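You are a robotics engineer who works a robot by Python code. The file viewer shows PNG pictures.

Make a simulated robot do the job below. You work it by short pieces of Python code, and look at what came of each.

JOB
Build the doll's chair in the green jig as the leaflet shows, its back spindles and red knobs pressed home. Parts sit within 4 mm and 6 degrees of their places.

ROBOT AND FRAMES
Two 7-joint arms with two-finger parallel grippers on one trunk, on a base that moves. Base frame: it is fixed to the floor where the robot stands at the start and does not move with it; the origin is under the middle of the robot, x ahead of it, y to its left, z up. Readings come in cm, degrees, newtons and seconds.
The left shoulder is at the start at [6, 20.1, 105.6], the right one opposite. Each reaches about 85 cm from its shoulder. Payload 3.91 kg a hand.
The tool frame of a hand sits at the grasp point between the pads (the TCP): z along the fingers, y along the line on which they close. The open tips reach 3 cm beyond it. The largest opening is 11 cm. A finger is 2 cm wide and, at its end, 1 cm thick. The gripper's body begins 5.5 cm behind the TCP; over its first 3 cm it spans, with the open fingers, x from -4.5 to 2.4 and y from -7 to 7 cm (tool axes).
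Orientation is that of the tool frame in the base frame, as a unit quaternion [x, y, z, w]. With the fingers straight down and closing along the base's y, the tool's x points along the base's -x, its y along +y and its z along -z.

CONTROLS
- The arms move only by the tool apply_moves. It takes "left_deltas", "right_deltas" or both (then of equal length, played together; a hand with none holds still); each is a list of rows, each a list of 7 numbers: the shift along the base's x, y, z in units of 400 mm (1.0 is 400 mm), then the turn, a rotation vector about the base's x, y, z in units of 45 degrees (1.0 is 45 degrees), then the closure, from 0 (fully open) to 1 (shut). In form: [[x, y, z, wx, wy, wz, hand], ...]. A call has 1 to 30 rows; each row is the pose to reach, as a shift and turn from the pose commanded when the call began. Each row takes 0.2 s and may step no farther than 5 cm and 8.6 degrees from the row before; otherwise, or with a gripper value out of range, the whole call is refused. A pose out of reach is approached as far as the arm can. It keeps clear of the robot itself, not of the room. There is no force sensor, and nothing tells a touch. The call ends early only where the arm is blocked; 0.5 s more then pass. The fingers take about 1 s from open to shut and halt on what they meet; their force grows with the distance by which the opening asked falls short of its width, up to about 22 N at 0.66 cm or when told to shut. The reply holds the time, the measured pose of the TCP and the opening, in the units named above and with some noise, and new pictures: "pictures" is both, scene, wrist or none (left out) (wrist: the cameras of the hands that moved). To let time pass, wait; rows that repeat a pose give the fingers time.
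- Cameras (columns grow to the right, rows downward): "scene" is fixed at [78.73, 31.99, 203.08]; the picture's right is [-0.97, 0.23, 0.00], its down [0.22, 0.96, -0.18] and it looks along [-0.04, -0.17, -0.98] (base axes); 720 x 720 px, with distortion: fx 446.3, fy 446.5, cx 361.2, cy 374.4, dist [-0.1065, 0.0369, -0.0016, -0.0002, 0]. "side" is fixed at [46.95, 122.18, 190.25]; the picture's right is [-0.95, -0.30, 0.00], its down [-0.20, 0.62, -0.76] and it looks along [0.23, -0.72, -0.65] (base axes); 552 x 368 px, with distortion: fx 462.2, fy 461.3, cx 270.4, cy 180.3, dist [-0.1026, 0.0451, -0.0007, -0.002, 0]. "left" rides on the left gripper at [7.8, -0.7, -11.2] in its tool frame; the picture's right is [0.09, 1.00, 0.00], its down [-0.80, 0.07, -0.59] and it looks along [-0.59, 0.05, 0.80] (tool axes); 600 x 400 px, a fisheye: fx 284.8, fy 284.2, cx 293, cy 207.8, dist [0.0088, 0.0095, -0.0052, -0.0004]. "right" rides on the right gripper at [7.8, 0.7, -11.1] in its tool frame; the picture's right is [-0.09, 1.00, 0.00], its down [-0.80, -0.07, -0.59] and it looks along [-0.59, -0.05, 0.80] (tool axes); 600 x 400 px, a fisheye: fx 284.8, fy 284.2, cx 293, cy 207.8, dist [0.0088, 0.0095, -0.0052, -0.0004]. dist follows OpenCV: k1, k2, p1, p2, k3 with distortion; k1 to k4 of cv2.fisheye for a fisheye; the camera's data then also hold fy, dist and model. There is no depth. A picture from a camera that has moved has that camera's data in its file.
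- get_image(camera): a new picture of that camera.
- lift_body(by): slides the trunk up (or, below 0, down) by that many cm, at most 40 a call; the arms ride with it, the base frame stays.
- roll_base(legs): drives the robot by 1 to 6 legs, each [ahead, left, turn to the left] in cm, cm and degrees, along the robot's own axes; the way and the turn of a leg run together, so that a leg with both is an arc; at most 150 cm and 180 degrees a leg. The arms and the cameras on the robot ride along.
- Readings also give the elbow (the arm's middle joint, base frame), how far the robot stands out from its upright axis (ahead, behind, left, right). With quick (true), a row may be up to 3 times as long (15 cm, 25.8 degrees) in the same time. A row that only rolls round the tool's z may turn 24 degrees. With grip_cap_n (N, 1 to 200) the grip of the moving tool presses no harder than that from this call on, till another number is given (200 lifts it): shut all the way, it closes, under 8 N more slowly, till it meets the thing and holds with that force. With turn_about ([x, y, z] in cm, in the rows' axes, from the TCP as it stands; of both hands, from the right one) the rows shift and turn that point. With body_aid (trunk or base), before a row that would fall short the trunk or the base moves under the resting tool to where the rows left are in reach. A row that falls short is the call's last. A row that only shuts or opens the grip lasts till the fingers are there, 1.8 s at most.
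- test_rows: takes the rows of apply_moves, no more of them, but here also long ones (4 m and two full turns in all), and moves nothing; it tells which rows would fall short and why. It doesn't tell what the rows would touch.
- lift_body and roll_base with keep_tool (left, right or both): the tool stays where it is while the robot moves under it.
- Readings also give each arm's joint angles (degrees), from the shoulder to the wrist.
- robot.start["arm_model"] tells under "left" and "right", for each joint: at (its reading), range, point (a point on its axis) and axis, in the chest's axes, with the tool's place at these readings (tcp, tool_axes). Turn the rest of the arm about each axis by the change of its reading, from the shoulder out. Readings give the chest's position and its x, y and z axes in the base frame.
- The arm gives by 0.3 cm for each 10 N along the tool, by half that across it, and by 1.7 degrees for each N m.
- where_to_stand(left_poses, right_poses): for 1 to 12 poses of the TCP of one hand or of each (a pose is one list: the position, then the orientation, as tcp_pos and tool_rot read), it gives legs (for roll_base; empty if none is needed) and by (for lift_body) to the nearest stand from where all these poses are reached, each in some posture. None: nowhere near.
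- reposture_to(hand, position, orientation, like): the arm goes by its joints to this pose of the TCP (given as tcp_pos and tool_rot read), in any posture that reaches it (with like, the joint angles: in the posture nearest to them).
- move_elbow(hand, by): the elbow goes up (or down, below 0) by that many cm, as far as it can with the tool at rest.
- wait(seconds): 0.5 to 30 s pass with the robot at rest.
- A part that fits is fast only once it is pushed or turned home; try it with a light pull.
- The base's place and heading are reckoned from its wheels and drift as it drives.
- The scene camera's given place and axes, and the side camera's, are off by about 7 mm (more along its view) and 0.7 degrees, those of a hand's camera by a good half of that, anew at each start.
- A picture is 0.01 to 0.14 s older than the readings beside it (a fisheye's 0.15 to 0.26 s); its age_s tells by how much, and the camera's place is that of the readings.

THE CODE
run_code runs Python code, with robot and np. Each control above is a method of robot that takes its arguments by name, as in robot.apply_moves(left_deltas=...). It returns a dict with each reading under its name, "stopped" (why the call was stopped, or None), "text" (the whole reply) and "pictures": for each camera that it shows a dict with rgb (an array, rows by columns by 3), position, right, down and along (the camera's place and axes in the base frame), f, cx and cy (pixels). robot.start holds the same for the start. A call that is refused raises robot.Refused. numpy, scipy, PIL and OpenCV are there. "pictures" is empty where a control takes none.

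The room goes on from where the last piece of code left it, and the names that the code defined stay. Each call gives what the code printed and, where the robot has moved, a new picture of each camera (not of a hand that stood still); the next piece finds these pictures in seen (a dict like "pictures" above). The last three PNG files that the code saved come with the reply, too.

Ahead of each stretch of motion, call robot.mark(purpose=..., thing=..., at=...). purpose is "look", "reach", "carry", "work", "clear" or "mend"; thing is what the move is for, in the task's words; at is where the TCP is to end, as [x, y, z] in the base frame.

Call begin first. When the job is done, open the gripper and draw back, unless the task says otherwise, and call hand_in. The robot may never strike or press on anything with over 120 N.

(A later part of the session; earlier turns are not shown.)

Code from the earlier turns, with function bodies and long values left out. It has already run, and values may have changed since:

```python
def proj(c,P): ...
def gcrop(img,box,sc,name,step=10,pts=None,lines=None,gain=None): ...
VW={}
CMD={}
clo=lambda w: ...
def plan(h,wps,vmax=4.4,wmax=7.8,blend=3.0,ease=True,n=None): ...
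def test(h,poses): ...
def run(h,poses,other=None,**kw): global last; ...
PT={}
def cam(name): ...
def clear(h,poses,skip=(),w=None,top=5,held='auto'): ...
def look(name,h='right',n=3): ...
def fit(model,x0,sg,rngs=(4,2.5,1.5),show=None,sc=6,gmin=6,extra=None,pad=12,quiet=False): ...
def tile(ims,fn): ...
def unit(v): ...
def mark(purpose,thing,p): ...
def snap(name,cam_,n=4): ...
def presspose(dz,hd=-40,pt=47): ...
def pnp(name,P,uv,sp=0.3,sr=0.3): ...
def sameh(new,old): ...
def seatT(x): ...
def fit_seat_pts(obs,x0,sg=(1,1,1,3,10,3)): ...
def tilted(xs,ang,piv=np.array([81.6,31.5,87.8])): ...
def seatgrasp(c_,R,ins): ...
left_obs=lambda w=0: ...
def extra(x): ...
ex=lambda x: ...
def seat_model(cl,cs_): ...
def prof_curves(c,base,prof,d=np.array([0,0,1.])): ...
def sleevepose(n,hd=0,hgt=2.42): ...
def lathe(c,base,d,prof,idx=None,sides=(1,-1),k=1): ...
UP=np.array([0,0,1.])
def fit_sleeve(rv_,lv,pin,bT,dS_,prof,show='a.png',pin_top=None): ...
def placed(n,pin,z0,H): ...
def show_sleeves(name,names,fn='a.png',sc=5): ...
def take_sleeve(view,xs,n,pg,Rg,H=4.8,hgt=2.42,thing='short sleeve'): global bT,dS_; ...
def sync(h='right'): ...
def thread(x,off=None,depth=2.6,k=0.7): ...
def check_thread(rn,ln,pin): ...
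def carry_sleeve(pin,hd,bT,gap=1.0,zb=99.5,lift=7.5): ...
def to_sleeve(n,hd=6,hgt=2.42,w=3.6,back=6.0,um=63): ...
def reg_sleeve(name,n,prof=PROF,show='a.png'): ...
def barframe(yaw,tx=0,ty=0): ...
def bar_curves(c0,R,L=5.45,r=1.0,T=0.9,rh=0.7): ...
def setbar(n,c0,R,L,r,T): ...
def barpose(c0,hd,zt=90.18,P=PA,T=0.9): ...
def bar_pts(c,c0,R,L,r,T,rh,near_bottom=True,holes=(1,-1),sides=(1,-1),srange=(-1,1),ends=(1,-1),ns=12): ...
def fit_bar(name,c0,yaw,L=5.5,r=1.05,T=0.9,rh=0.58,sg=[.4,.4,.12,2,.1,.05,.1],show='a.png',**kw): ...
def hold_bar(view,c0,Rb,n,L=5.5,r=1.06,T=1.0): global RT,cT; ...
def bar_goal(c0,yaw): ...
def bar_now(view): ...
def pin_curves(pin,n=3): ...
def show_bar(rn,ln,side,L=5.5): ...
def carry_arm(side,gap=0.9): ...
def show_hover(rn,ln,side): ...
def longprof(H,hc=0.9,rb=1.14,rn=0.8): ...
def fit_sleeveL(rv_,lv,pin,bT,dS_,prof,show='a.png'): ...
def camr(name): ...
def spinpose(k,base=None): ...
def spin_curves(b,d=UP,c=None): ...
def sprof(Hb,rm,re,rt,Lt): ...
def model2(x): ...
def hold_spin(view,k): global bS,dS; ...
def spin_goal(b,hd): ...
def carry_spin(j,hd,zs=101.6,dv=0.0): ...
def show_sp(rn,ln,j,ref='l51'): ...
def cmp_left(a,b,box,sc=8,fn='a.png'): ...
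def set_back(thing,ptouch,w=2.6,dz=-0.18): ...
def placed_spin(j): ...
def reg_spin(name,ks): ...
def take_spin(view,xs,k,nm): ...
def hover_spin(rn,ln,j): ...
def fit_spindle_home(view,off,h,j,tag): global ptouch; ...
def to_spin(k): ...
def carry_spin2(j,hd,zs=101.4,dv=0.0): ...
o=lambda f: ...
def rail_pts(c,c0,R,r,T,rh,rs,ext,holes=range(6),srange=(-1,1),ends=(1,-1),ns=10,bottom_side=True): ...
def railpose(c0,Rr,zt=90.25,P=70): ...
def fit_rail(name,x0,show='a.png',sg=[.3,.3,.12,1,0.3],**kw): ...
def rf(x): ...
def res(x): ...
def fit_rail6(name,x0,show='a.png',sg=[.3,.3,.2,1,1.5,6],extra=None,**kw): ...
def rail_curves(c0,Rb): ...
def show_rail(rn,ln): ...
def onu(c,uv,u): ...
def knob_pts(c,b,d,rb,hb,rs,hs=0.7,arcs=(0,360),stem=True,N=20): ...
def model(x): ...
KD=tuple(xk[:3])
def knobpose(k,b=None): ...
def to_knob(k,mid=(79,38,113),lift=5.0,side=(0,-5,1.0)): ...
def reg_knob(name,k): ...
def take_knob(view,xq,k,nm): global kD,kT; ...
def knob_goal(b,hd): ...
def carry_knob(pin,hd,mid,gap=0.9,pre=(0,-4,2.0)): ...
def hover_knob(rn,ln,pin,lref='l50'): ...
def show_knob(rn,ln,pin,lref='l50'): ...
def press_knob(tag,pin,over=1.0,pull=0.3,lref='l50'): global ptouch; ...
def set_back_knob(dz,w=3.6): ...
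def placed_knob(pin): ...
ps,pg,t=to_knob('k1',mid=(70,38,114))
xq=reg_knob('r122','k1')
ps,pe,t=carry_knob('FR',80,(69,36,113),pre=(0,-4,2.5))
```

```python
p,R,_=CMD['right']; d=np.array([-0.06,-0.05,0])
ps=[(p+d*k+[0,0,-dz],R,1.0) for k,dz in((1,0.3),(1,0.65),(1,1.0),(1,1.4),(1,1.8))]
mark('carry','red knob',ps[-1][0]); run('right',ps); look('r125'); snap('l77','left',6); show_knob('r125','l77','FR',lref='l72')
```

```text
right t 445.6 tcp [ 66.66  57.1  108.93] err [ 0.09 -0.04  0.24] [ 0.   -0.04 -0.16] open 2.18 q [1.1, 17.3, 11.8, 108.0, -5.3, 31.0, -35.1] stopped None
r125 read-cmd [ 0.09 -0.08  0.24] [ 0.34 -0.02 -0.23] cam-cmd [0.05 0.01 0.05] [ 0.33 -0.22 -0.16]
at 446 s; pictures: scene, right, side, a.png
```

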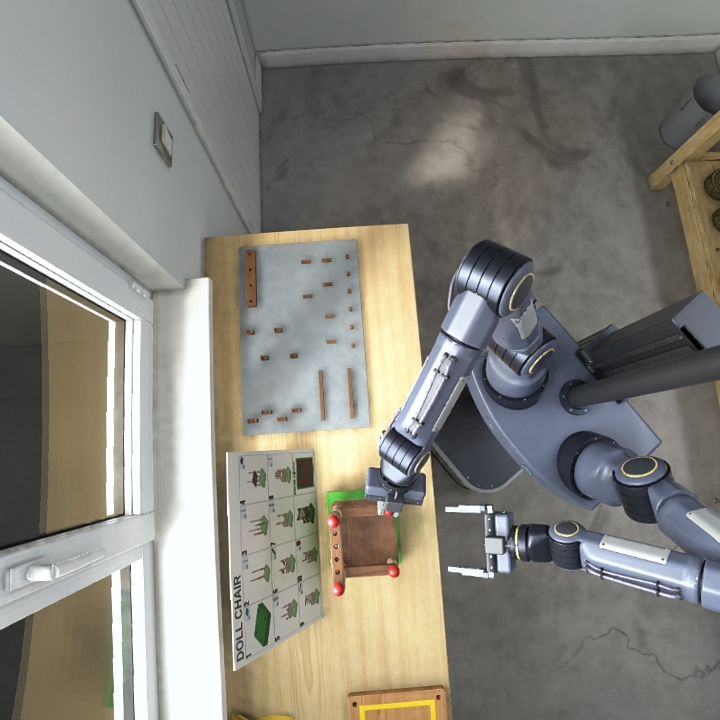

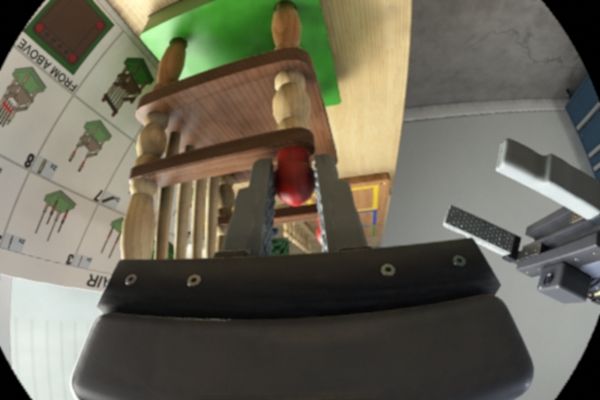

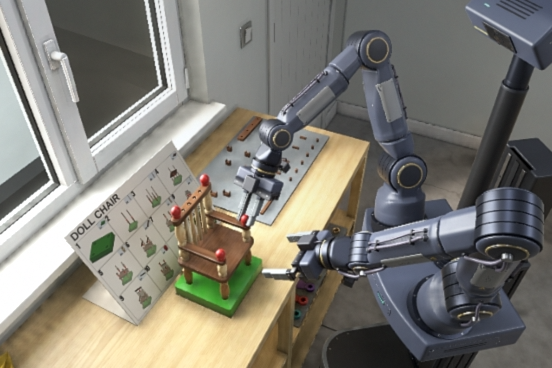

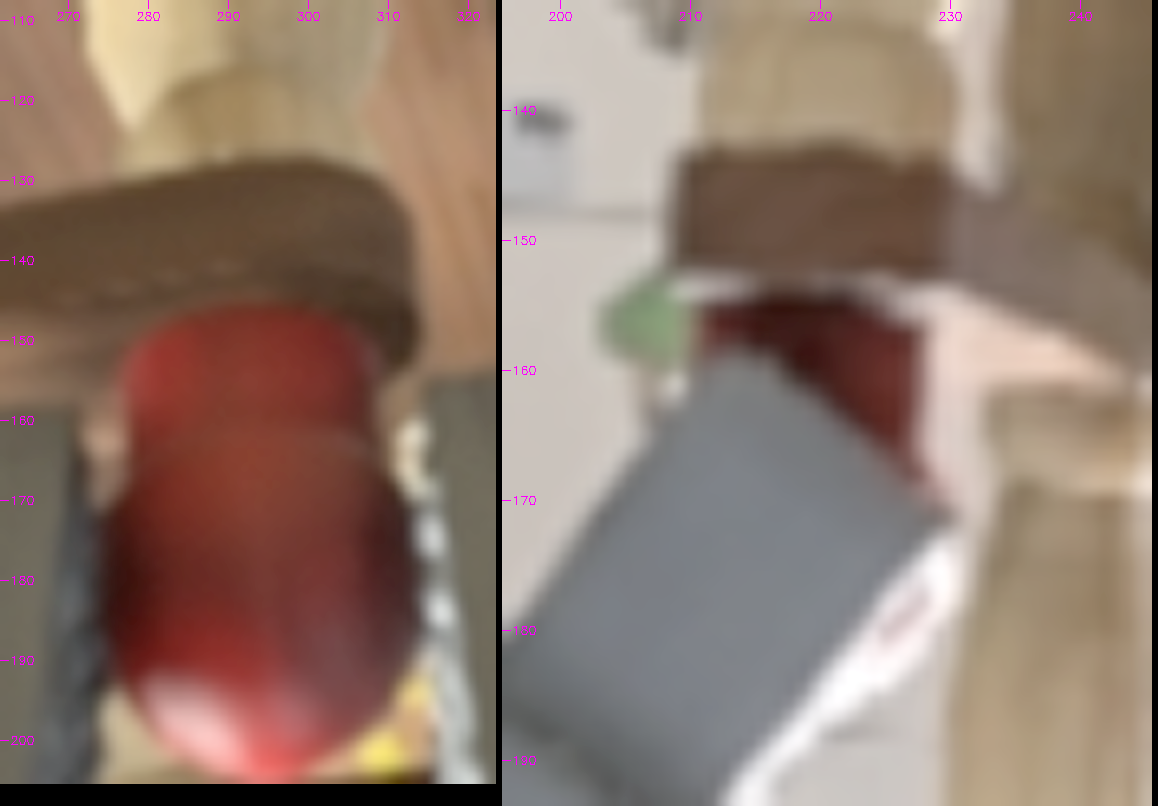

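```python
press_knob('126','FR',over=1.0,pull=0.14,lref='l72')
cmp_left('l126a','l126b',(200,0,265,110),7,'b.png')
```

```text
right t 446.9 tcp [ 66.54  57.11 108.27] err [-0.03 -0.03  0.58] [ 0.67 -0.36 -0.25] open 2.18 q [1.5, 17.8, 12.0, 108.8, -5.2, 29.0, -35.6] stopped None
r126a read-cmd [-0.03 -0.02  0.58] [ 0.67 -0.51 -0.29] cam-cmd [-0.07  0.2   0.72] [ 0.87 -0.44 -0.31]
right t 448.3 tcp [ 66.76  57.07 108.54] err [ 0.19 -0.07 -0.29] [-0.1   0.01 -0.05] open 2.18 q [1.0, 17.5, 11.7, 108.1, -5.6, 30.8, -34.9] stopped None
r126b read-cmd [ 0.18 -0.06 -0.24] [-0.1   0.01 -0.05] cam-cmd [ 0.06  0.26 -0.24] [ 0.09 -0.02 -0.21]
at 449 s; pictures: scene, side, a.png, b.png
```

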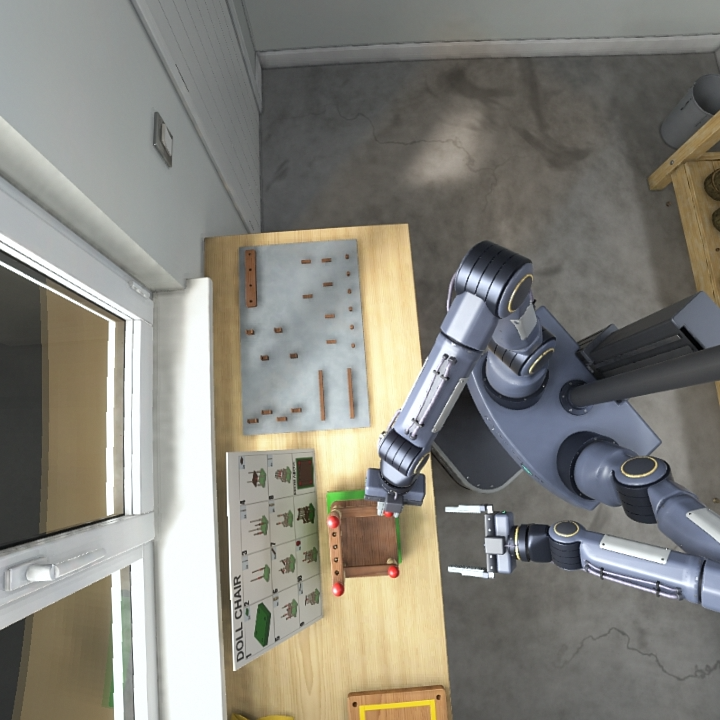

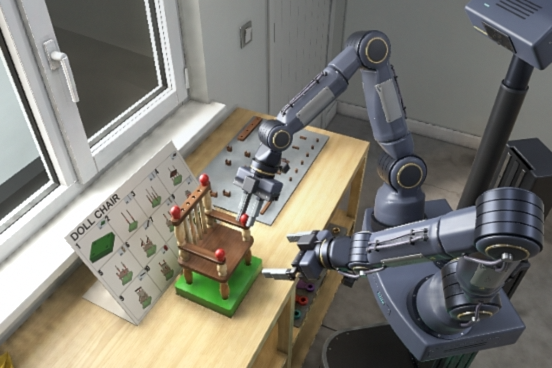

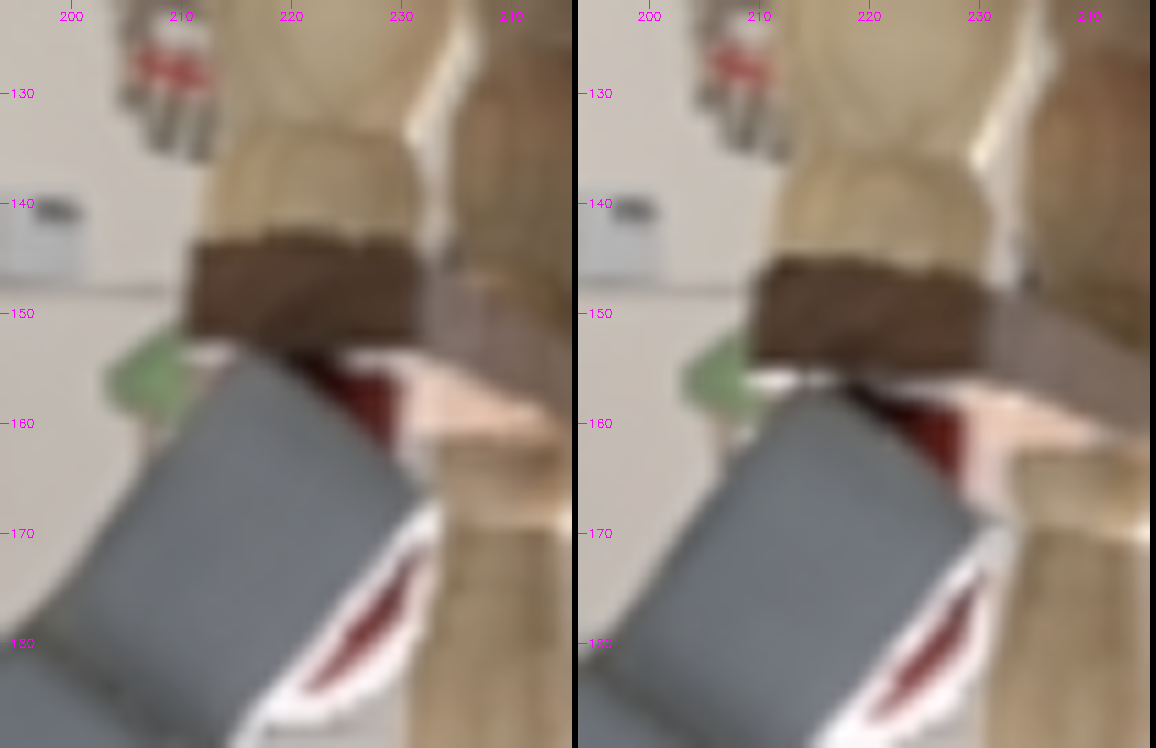

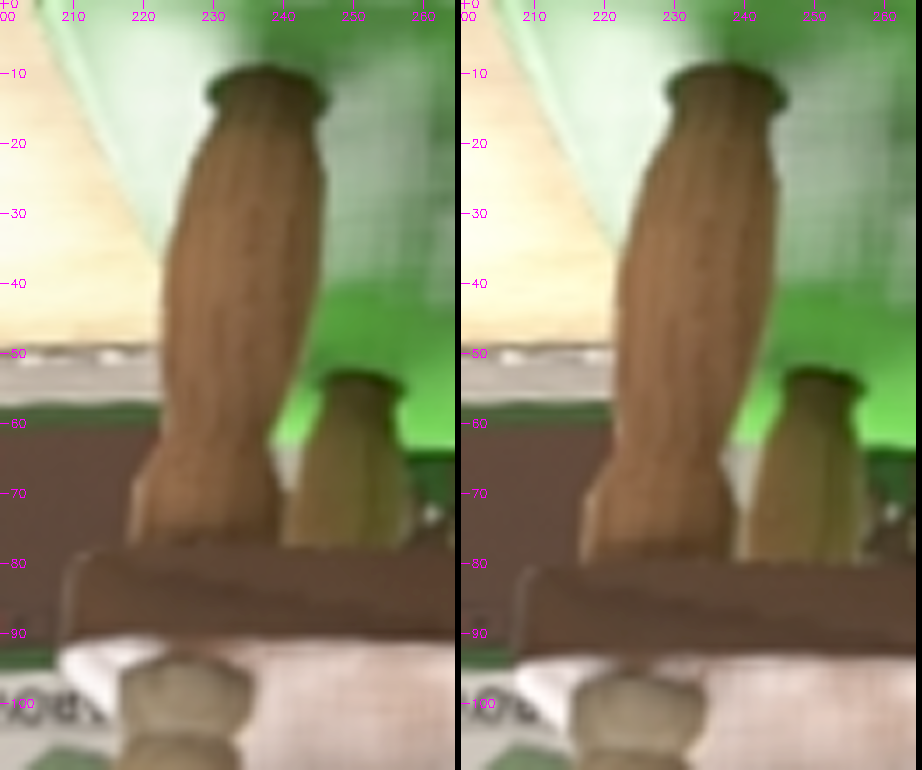

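```python
set_back_knob(0.52); placed_knob('FR')
look('r127'); snap('l78','left',6)
p0,R0_,g=CMD['right']
p1=p0-2*R0_[:,2]+[0,0,3.0]
wps=[(p1,R0_,clo(3.6)),(p1+[-1,-7,3],R0_,clo(7)),(p1+[-1.5,-17,4],R0_,0.0)]
ps=plan('right',wps,blend=2.0); clear('right',ps,top=8,held=None); print(test('right',ps))
cmp_left('l75','l78',(195,0,385,270),3,'b.png')
```

```text
right t 449.4 tcp [ 66.77  57.03 108.37] err [ 0.2  -0.11  0.06] [ 0.16 -0.04 -0.15] open 2.18 q [1.2, 17.6, 11.7, 108.5, -5.5, 30.1, -35.2] stopped None
right t 450.2 tcp [ 66.5   57.   108.32] err [-0.07 -0.14  0.01] [ 0.08 -0.12 -0.18] open 3.66 q [1.3, 17.5, 11.8, 108.7, -5.4, 29.9, -35.3] stopped None
r127 read-cmd [-0.07 -0.14  0.01] [ 0.08 -0.12 -0.18] cam-cmd [-0.08  0.13  0.16] [ 0.41 -0.17 -0.18]
clear: [(('finger', 'knFR'), np.float64(0.62), 0), (('finger', 'aR'), np.float64(0.87), 0), (('finger', 'legjFR'), np.float64(1.24), 0), (('finger', 'sFR'), np.float64(2.97), 0), (('body', 'rail'), np.float64(5.35), 0), (('body', 'knBR'), np.float64(5.81), 0), (('body', 'lBR'), np.float64(6.35), 0), (('body', 'legjBR'), np.float64(6.37), 0)] rows 7
every row is in reach
at 451 s; pictures: scene, right, side, b.png
```

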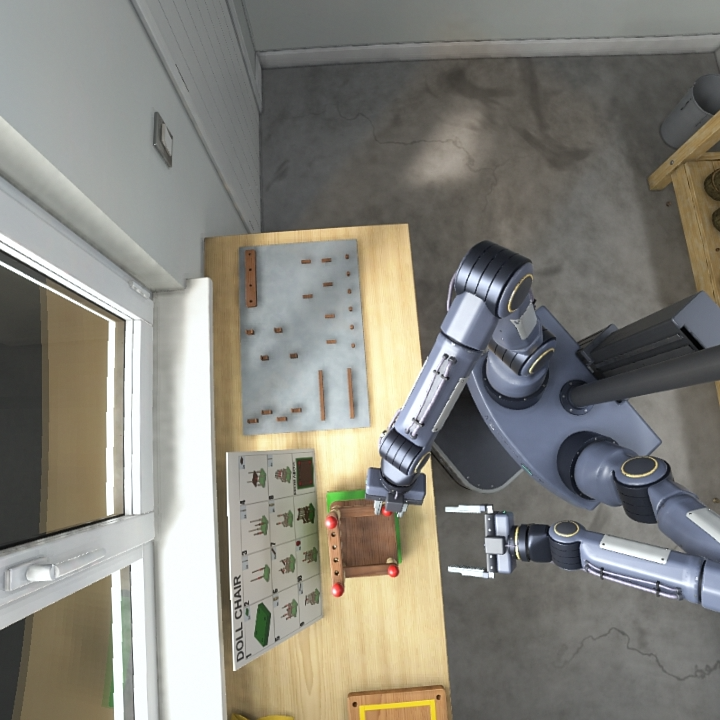

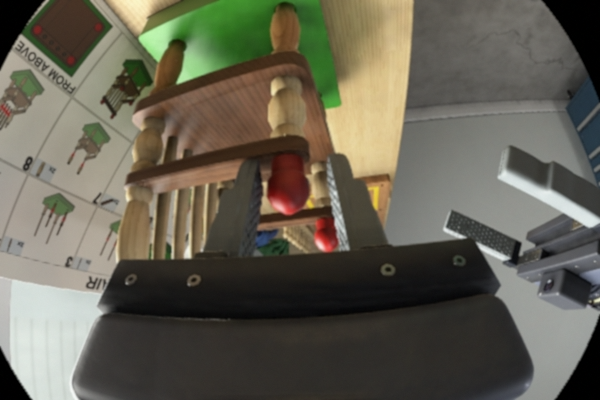

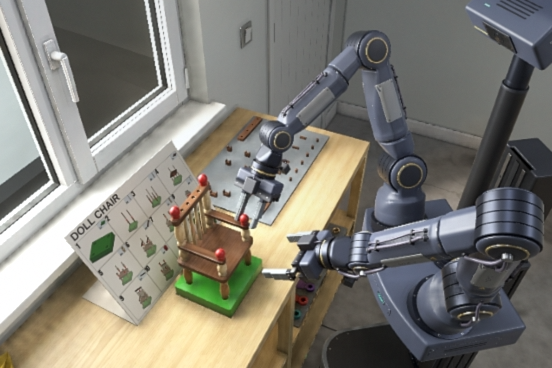

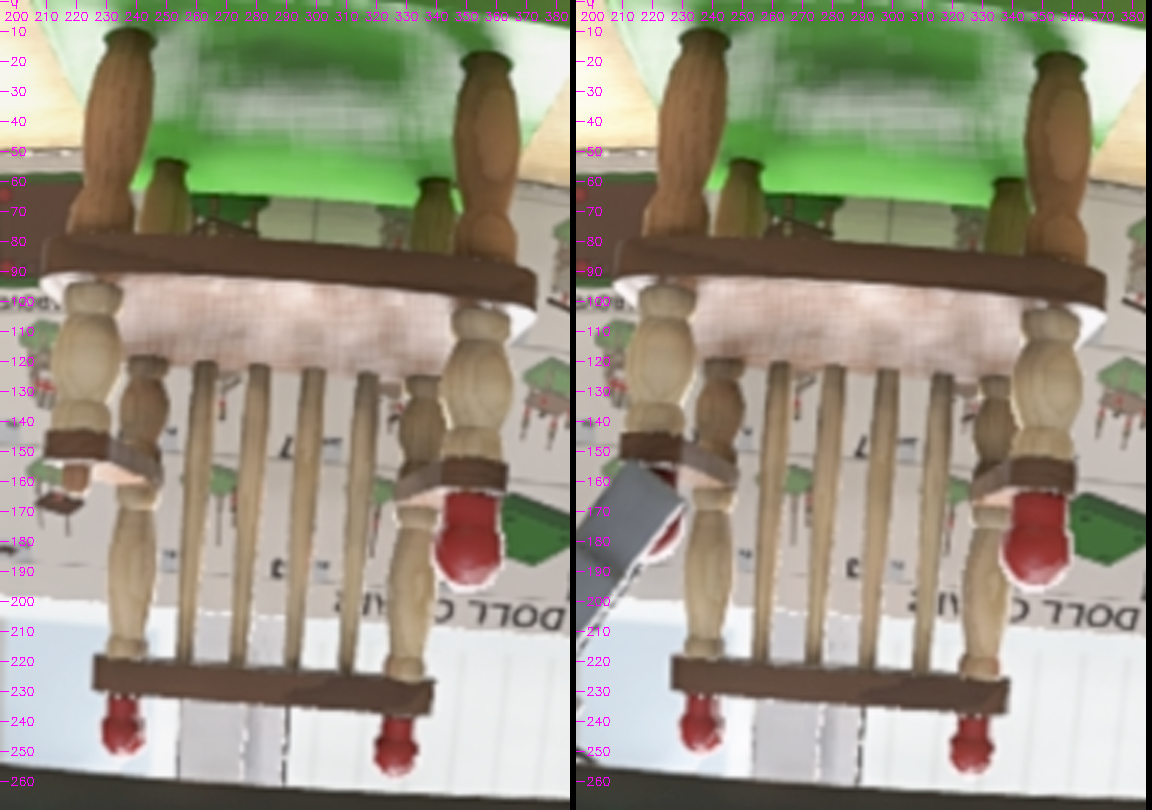

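```python
ps=plan('right',[(p0+[0,0,1.2],R0_),(p1,R0_)],vmax=2.5,blend=1.0); clear('right',ps,top=4,held=None)
mark('clear','red knob',p1); run('right',ps)
look('r128'); snap('l79','left',6); snap('S20','scene',6); snap('D6','side',6)
print([k for k in VW if k[0] in 'SD'])
```

```text
clear: [(('finger', 'aR'), np.float64(0.56), 0), (('finger', 'knFR'), np.float64(0.62), 0), (('finger', 'legjFR'), np.float64(1.21), 0), (('finger', 'sFR'), np.float64(2.65), 0)] rows 3
right t 451.7 tcp [ 66.48  55.7  112.82] err [ 0.1  -0.35 -0.15] [ 0.08 -0.12 -0.18] open 3.67 q [1.1, 12.1, 12.7, 105.8, -4.0, 38.2, -35.2] stopped None
r128 read-cmd [ 0.1  -0.35 -0.19] [ 0.08 -0.12 -0.18] cam-cmd [-0.05 -0.2  -0.13] [ 0.16 -0.21 -0.16]
['S0', 'D0', 'D2', 'S2', 'S3', 'S4', 'S5', 'S6', 'S7', 'S8', 'S9', 'S10', 'S11', 'D3', 'S12', 'S13', 'S14', 'S15', 'S16', 'S17', 'S18', 'D4', 'S19', 'D5', 'S20', 'D6']
at 452 s; pictures: scene, right, side
```

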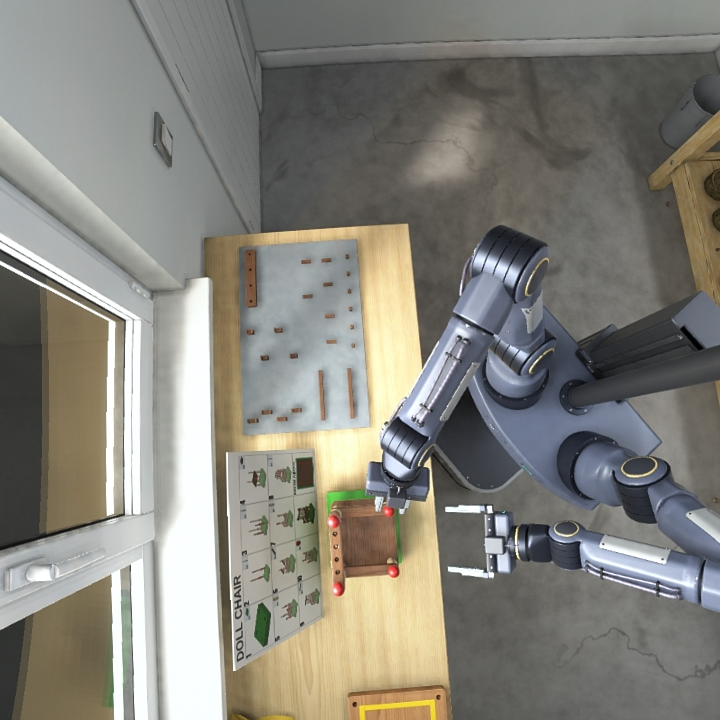

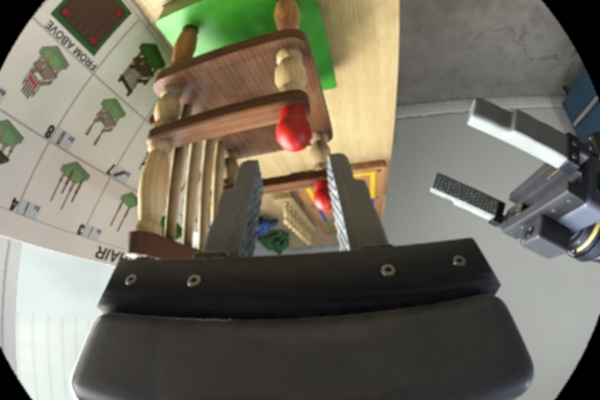

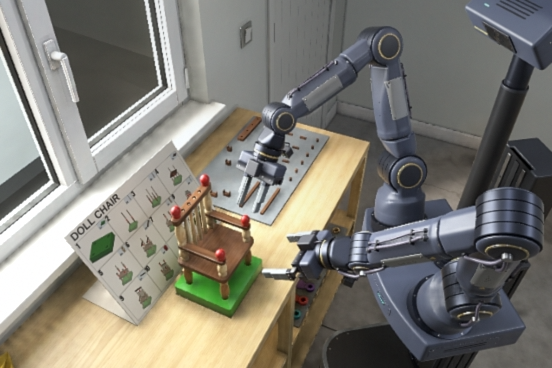

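```python
import types
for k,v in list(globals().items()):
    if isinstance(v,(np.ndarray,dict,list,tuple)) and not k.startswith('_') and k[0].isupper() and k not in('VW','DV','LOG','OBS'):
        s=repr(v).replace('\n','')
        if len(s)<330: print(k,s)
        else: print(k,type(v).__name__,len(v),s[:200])
tile([gcrop(VW['S19']['rgb'],(318,480,410,605),6,None),gcrop(VW['S20']['rgb'],(318,480,410,605),6,None)],'a.png')
cmp_left('l75','l79',(195,0,385,270),3,'b.png')
```

```text
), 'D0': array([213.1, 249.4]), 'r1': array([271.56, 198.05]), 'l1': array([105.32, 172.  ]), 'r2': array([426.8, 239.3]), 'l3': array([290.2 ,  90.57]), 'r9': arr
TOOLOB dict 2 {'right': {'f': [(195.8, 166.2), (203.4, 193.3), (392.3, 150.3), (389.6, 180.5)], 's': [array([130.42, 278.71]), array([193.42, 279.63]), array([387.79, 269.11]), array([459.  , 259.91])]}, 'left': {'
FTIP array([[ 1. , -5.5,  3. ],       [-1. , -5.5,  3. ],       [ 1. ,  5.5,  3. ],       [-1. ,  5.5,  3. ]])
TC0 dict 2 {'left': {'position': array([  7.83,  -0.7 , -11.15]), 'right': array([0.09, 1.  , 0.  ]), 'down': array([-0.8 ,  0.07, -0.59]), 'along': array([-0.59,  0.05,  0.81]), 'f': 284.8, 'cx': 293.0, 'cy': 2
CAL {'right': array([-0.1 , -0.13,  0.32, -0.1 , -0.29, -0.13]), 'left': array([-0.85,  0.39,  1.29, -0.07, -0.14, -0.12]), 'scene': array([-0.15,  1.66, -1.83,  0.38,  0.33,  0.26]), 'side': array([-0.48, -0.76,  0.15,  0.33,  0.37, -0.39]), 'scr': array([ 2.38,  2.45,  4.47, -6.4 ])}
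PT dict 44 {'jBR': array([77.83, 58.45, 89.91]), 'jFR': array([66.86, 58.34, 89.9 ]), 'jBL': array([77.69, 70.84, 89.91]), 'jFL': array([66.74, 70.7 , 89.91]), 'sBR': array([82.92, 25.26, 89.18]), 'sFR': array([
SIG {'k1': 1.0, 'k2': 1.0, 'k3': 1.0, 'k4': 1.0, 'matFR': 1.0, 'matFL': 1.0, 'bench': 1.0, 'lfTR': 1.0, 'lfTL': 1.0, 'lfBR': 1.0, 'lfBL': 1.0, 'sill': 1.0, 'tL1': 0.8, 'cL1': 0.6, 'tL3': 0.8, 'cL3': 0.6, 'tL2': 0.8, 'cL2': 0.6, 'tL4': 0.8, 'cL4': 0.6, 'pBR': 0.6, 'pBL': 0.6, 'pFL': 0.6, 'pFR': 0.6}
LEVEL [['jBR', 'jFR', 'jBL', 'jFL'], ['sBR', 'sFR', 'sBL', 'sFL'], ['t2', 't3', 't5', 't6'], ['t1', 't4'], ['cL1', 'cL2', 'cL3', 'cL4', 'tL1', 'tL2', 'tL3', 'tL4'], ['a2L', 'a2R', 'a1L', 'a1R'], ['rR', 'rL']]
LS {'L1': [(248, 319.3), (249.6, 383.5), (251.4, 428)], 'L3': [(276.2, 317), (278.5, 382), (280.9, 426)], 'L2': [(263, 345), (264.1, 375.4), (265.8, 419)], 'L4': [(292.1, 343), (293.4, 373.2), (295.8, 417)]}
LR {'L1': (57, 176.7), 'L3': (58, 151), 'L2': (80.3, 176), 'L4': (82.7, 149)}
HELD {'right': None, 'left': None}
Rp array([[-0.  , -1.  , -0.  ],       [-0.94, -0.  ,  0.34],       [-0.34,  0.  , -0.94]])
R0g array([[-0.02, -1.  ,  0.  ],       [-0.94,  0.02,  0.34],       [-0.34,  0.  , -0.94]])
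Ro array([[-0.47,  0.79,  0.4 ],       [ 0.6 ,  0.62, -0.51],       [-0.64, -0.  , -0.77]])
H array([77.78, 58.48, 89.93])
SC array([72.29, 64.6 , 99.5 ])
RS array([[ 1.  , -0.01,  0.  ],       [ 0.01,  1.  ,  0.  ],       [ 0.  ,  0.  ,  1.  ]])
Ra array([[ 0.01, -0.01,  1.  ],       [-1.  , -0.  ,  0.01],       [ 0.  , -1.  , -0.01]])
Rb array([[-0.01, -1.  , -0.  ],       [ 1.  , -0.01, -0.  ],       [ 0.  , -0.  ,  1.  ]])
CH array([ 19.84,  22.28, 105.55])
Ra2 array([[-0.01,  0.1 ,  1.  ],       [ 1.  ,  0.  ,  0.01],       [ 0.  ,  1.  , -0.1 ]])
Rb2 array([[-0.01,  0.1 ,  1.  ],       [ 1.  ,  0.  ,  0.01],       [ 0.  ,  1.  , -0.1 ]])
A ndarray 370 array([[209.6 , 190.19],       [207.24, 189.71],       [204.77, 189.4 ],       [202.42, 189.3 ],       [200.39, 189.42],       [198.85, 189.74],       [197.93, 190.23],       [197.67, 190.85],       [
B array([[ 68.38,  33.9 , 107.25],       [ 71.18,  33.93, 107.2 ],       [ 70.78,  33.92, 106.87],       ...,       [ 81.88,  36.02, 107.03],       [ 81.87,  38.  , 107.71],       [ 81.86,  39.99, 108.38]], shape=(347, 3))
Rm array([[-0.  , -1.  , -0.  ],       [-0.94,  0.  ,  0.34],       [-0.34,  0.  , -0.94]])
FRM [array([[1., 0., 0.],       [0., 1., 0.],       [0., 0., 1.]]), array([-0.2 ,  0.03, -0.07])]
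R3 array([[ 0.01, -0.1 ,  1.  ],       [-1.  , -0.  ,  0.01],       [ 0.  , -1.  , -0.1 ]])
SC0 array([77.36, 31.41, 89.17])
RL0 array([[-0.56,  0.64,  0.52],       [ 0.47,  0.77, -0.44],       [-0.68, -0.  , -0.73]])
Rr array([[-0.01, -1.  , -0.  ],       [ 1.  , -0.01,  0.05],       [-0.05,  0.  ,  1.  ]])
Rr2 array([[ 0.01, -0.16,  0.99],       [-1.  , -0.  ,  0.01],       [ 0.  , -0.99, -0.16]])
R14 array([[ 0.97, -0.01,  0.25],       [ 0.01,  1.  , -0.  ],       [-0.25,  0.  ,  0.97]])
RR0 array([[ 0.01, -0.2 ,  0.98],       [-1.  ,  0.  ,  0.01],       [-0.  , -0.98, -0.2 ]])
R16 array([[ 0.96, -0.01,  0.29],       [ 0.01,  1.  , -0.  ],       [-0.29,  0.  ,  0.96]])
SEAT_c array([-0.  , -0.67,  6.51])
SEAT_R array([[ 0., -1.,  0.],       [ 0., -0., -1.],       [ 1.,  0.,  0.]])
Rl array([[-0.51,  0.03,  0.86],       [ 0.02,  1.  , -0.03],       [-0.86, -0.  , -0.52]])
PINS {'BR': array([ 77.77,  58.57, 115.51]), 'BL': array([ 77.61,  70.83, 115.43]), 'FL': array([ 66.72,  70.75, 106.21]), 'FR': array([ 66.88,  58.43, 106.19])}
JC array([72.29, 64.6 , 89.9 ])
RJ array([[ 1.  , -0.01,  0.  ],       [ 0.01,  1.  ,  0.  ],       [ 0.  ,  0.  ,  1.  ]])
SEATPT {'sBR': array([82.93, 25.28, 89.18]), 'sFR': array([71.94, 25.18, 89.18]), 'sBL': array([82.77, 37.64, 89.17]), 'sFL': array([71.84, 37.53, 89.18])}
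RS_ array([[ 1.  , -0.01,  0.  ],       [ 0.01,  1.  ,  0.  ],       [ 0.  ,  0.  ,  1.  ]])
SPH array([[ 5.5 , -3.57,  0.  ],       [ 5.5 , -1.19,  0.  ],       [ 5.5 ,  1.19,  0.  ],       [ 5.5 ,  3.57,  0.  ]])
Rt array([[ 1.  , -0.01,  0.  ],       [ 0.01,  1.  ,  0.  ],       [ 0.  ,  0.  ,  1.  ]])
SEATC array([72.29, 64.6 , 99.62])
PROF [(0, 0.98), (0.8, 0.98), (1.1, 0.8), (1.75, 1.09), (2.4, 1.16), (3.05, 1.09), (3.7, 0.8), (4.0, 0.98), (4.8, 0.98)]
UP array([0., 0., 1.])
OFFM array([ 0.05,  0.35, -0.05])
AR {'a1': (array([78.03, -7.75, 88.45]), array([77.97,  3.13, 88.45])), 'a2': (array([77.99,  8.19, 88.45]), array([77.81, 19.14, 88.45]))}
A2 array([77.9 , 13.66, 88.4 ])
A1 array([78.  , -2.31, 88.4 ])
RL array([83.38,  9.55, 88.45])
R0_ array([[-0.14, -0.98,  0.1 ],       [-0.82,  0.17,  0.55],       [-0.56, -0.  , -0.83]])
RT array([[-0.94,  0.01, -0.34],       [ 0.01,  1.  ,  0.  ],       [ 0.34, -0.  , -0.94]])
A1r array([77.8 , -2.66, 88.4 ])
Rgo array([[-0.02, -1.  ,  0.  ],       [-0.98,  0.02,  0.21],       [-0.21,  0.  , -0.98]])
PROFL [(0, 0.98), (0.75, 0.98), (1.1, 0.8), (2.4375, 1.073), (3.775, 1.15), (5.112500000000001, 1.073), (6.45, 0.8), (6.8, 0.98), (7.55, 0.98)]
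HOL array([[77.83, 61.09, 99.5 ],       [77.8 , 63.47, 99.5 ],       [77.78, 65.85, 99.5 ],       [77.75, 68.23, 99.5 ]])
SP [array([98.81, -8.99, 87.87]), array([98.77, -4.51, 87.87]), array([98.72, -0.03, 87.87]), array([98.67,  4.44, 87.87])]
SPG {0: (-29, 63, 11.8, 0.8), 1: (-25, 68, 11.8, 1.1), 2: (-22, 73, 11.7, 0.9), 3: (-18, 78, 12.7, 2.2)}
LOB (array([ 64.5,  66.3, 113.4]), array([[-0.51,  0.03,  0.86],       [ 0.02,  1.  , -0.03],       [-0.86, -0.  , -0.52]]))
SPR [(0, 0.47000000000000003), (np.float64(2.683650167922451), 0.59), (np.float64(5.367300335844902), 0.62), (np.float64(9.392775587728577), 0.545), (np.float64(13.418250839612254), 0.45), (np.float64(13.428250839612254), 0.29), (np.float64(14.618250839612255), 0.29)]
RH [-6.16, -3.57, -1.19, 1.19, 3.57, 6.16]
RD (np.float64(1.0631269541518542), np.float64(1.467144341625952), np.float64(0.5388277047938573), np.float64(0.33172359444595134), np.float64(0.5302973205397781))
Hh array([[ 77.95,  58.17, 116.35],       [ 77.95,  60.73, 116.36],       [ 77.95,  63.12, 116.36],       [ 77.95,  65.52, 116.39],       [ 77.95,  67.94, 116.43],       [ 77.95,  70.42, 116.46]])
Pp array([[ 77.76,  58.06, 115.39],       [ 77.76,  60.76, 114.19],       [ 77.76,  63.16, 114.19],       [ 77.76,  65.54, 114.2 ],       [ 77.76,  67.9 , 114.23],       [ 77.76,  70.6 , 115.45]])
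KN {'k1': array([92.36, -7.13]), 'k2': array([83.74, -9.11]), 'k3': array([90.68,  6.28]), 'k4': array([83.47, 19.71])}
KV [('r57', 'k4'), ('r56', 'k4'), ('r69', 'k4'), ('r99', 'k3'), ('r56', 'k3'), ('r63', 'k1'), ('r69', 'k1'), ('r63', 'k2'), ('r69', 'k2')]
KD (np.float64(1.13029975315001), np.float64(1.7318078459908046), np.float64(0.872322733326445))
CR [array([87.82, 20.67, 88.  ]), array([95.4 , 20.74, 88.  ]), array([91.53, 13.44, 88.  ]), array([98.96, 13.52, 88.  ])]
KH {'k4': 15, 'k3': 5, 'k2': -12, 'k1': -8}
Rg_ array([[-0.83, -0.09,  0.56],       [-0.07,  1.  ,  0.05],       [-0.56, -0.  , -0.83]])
at 452 s; pictures: a.png, b.png
```

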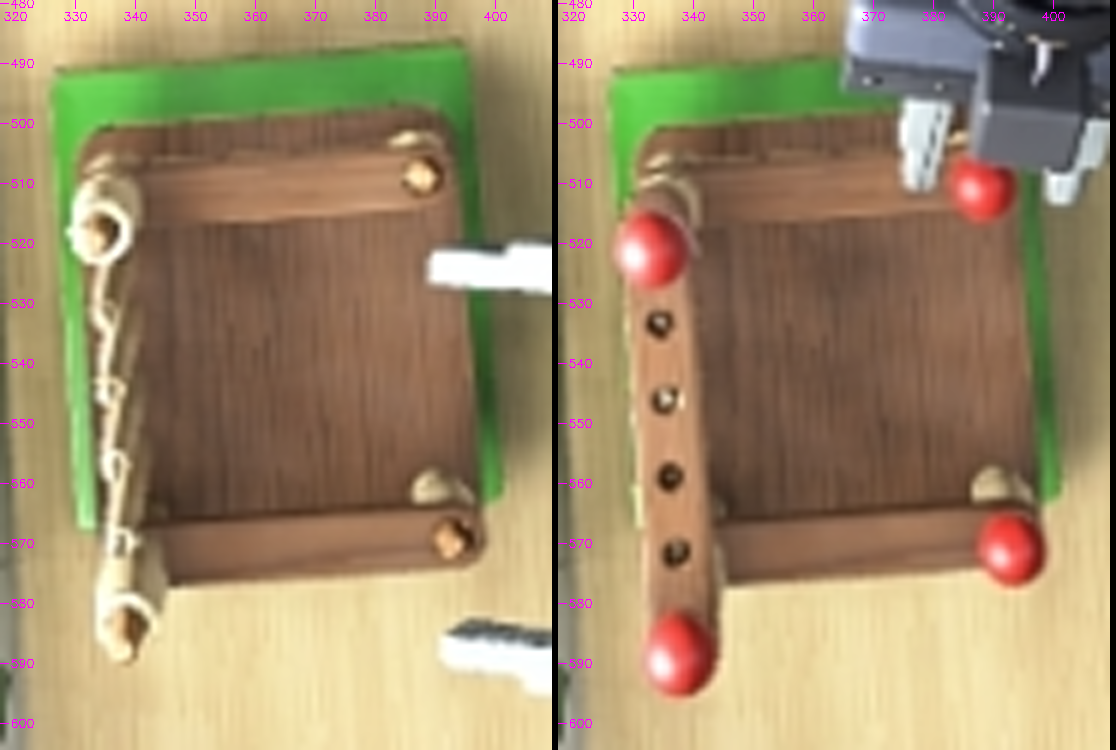

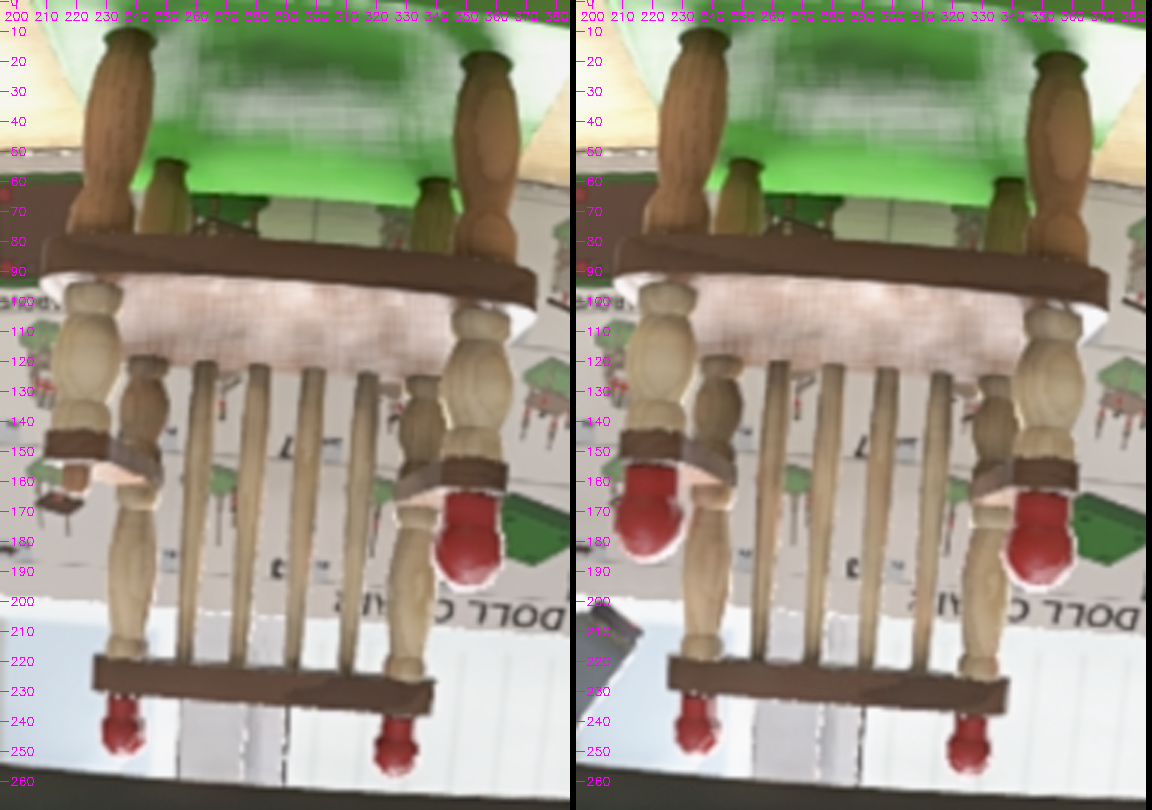

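```python
def sph(c,C,r,N=24):
    w=c['position']-C; D=np.linalg.norm(w); w=w/D; e1=unit(np.cross(w,[0.3,1,0.2])); e2=np.cross(w,e1); k=r/D; t=np.linspace(0,2*np.pi,N,endpoint=False)
    return (C+r*(k*w+np.sqrt(1-k*k)*(np.cos(t)[:,None]*e1+np.sin(t)[:,None]*e2)),-np.sin(t)[:,None]*e1+np.cos(t)[:,None]*e2)
cs=cam('S20')
from scipy import ndimage as ndi
im=cs['rgb'].astype(float); red=(im[...,0]-1.25*np.maximum(im[...,1],im[...,2]))
for pin,zt in(('BL',114.33),('BR',114.33),('FL',105.25),('FR',105.25)):
    J=PT['j'+pin]; C0=np.r_[J[:2],zt+0.1+KD[1]]
    x=fit(lambda x:[(cs,sph(cs,np.r_[x,C0[2]],KD[0]))],C0[:2],[1,1],rngs=(2.5,2,1.5),quiet=True)
    print(pin,'scene: knob - over hole',(x-C0[:2]).round(2),'nominal px',proj(cs,C0[None]).round(1))
# left view: refine its pose on the jig holes, then knobs
cl=cam('l79')
J=np.array([PT['j'+p] for p in('FR','FL','BR','BL')]); print(proj(cl,J).round(1))
for pin,zt in(('BL',114.33),('BR',114.33),('FL',105.25),('FR',105.25)):
    J=PT['j'+pin]; b0=np.r_[J[:2],zt+0.1]
    x=fit(lambda x:[(cl,knob_pts(cl,np.r_[b0[0],x],UP,*KD))],b0[1:],[1,1],rngs=(4,3,2,1.5),quiet=True); print(pin,'left: dv,dz',(x-b0[1:]).round(2))
gcrop(cl['rgb'],(215,0,380,75),7,'a.png',pts=np.vstack([proj(cl,PT['j'+p]+0.85*np.c_[np.cos(np.linspace(0,6.3,16)),np.sin(np.linspace(0,6.3,16)),np.zeros(16)]) for p in('FR','FL','BR','BL')]))
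img=cl['rgb'][::-1,::-1].copy(); gcrop(img,(215,130,405,400),4,'b.png',gain=0.7)
```

```text
BL scene: knob - over hole [-0.23 -0.09] nominal px [[337.3 588.6]]
BR scene: knob - over hole [-0.03  0.2 ] nominal px [[332.8 520.1]]
FL scene: knob - over hole [-0.02  0.04] nominal px [[393.2 570.9]]
FR scene: knob - over hole [0.12 0.23] nominal px [[388.5 509.5]]
[[238.3  12.3]
 [356.6  20.2]
 [251.9  54. ]
 [340.6  60.2]]
BL left: dv,dz [-0.15  0.21]
BR left: dv,dz [-0.19  0.25]
FL left: dv,dz [0.09 0.11]
FR left: dv,dz [-0.07  0.11]
at 452 s; pictures: a.png, b.png
```

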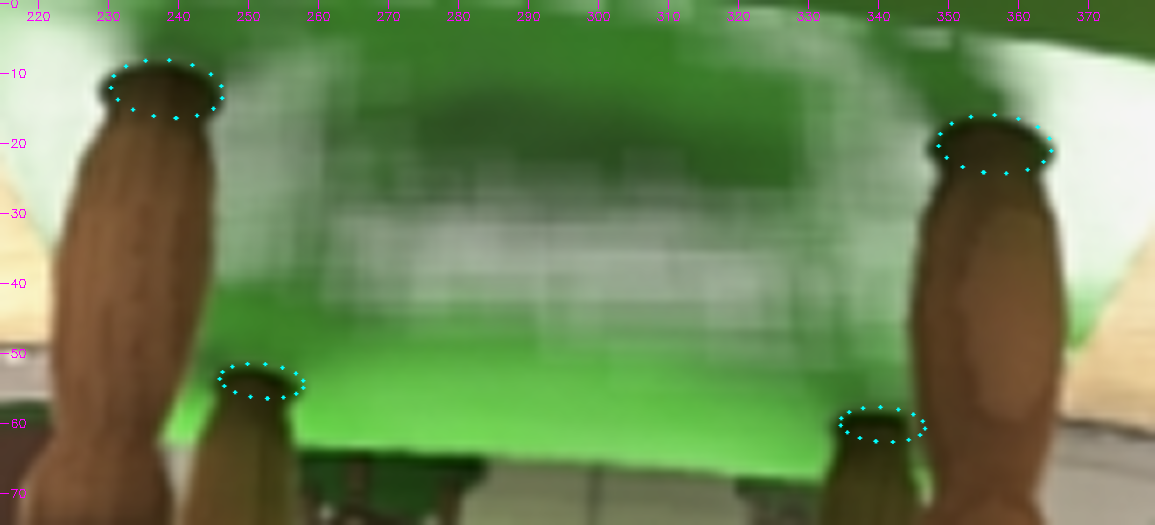

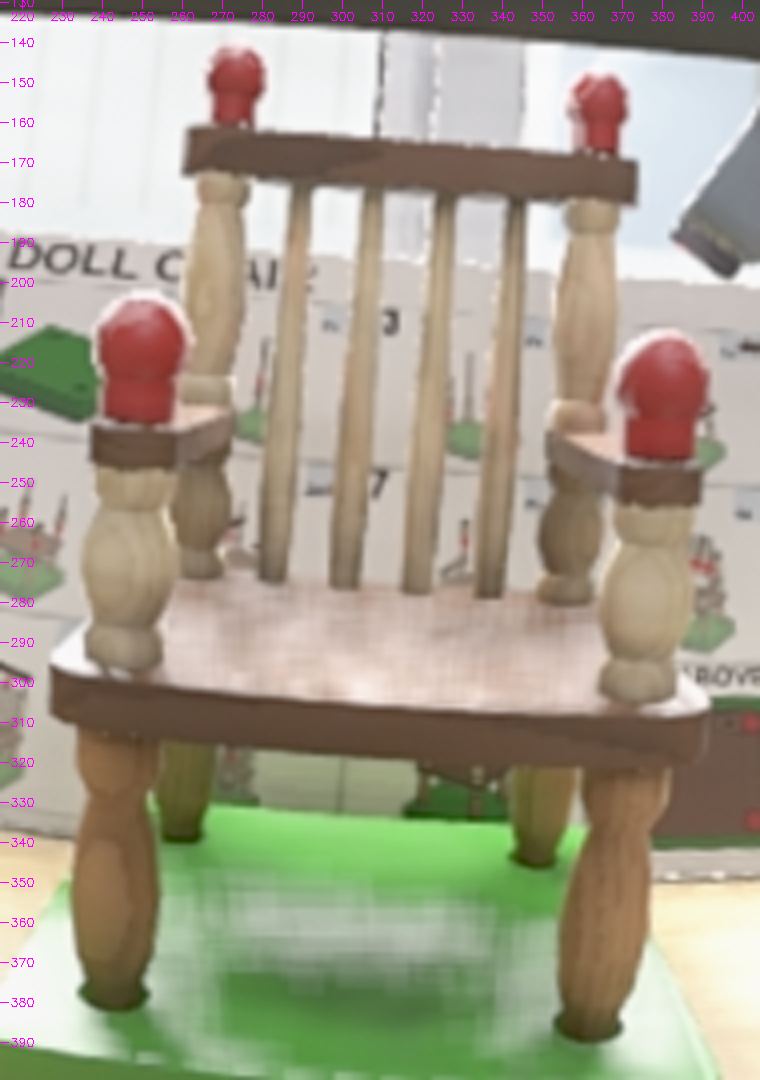

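```python
p1=CMD['right'][0]
wps=[(p1+[0,-6,1.5],R0_,clo(7)),(p1+[0,-15,2],R0_,0.0)]
ps=plan('right',wps,blend=2.0); clear('right',ps,top=4,held=None); t=test('right',ps); print(t)
if 'every row' in t:
    mark('clear','red knob',ps[-1][0]); run('right',ps)
    look('r129'); snap('S21','scene',6); snap('D7','side',6); snap('l80','left',6)
    cr=cam('r129')
    for pin,zt in(('BL',114.33),('BR',114.33),('FL',105.25),('FR',105.25)):
        J=PT['j'+pin]; print(pin,'hole px',proj(cr,J[None]).round(1),'ball px',proj(cr,np.r_[J[:2],zt+0.1+KD[1]][None]).round(1))
    pts=[]
    for pin,zt in(('BL',114.33),('BR',114.33),('FL',105.25),('FR',105.25)):
        J=PT['j'+pin]; pts+=[proj(cr,sph(cr,np.r_[J[:2],zt+0.1+KD[1]],KD[0],12)[0]),proj(cr,J+0.85*np.c_[np.cos(np.linspace(0,6.3,12)),np.sin(np.linspace(0,6.3,12)),np.zeros(12)])]
    gcrop(cr['rgb'],(170,10,350,250),4,'a.png',pts=np.vstack(pts),gain=0.8)
```

```text
clear: [(('finger', 'knFR'), np.float64(2.81), 0), (('finger', 'legjFR'), np.float64(4.71), 0), (('finger', 'aR'), np.float64(5.12), 0), (('finger', 'rail'), np.float64(6.8), 1)] rows 5
every row is in reach
right t 453.8 tcp [ 66.44  40.94 114.83] err [ 0.06 -0.1  -0.14] [ 0.41 -0.15 -0.1 ] open 10.97 q [15.2, -6.7, 3.9, 113.5, 12.5, 51.2, -65.8] stopped None
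r129 read-cmd [ 0.06 -0.08 -0.13] [ 0.26  0.01 -0.06] cam-cmd [ 0.12  0.03 -0.09] [ 0.39 -0.14 -0.13]
BL hole px [[267.2 137. ]] ball px [[270.4 283.4]]
BR hole px [[240.2  95.2]] ball px [[234.7 276.4]]
FL hole px [[325.8 126.1]] ball px [[336.5 218.7]]
FR hole px [[311.9  78.7]] ball px [[324.3 188.8]]
at 454 s; pictures: scene, right, side, a.png
```

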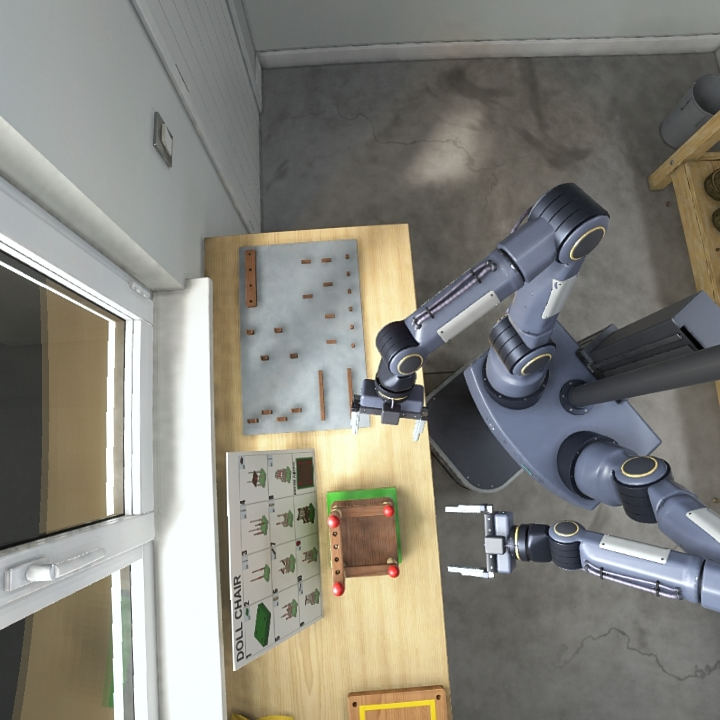

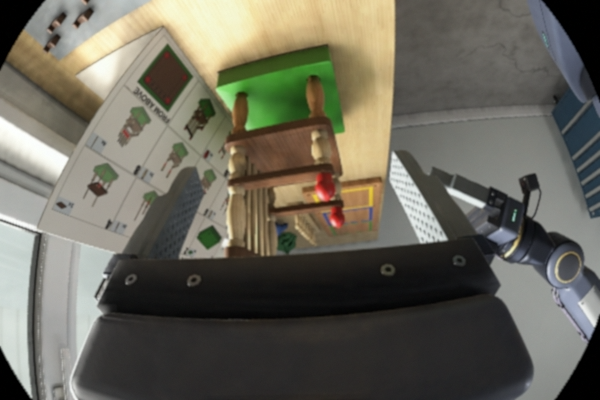

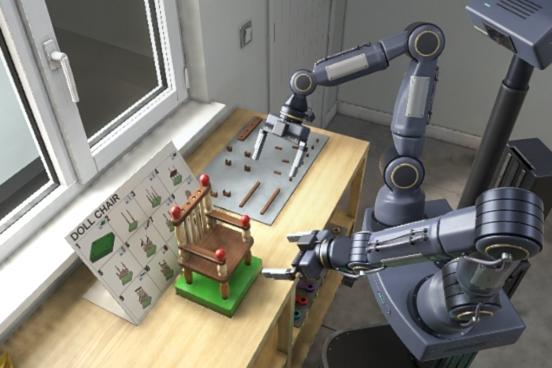

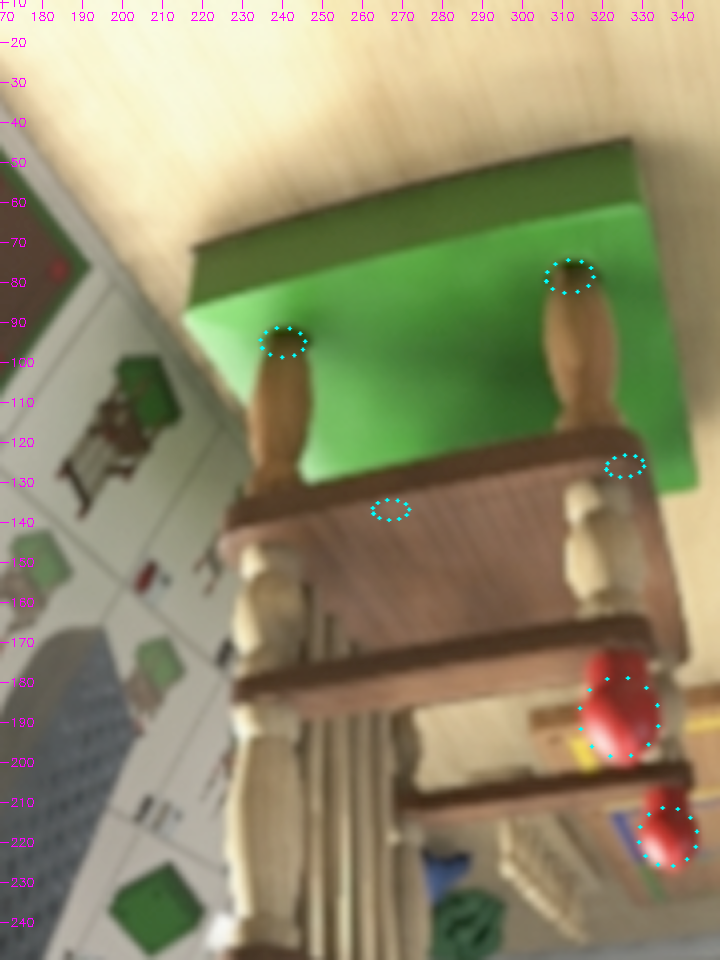

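```python
tile([gcrop(VW['S0']['rgb'],(195,215,460,720),2,None),gcrop(VW['S21']['rgb'],(195,215,460,720),2,None)],'a.png')
tile([gcrop(VW['D0']['rgb'],(50,100,350,340),2,None),gcrop(VW['D7']['rgb'],(50,100,350,340),2,None)],'b.png')
```

```text
at 454 s; pictures: a.png, b.png
```

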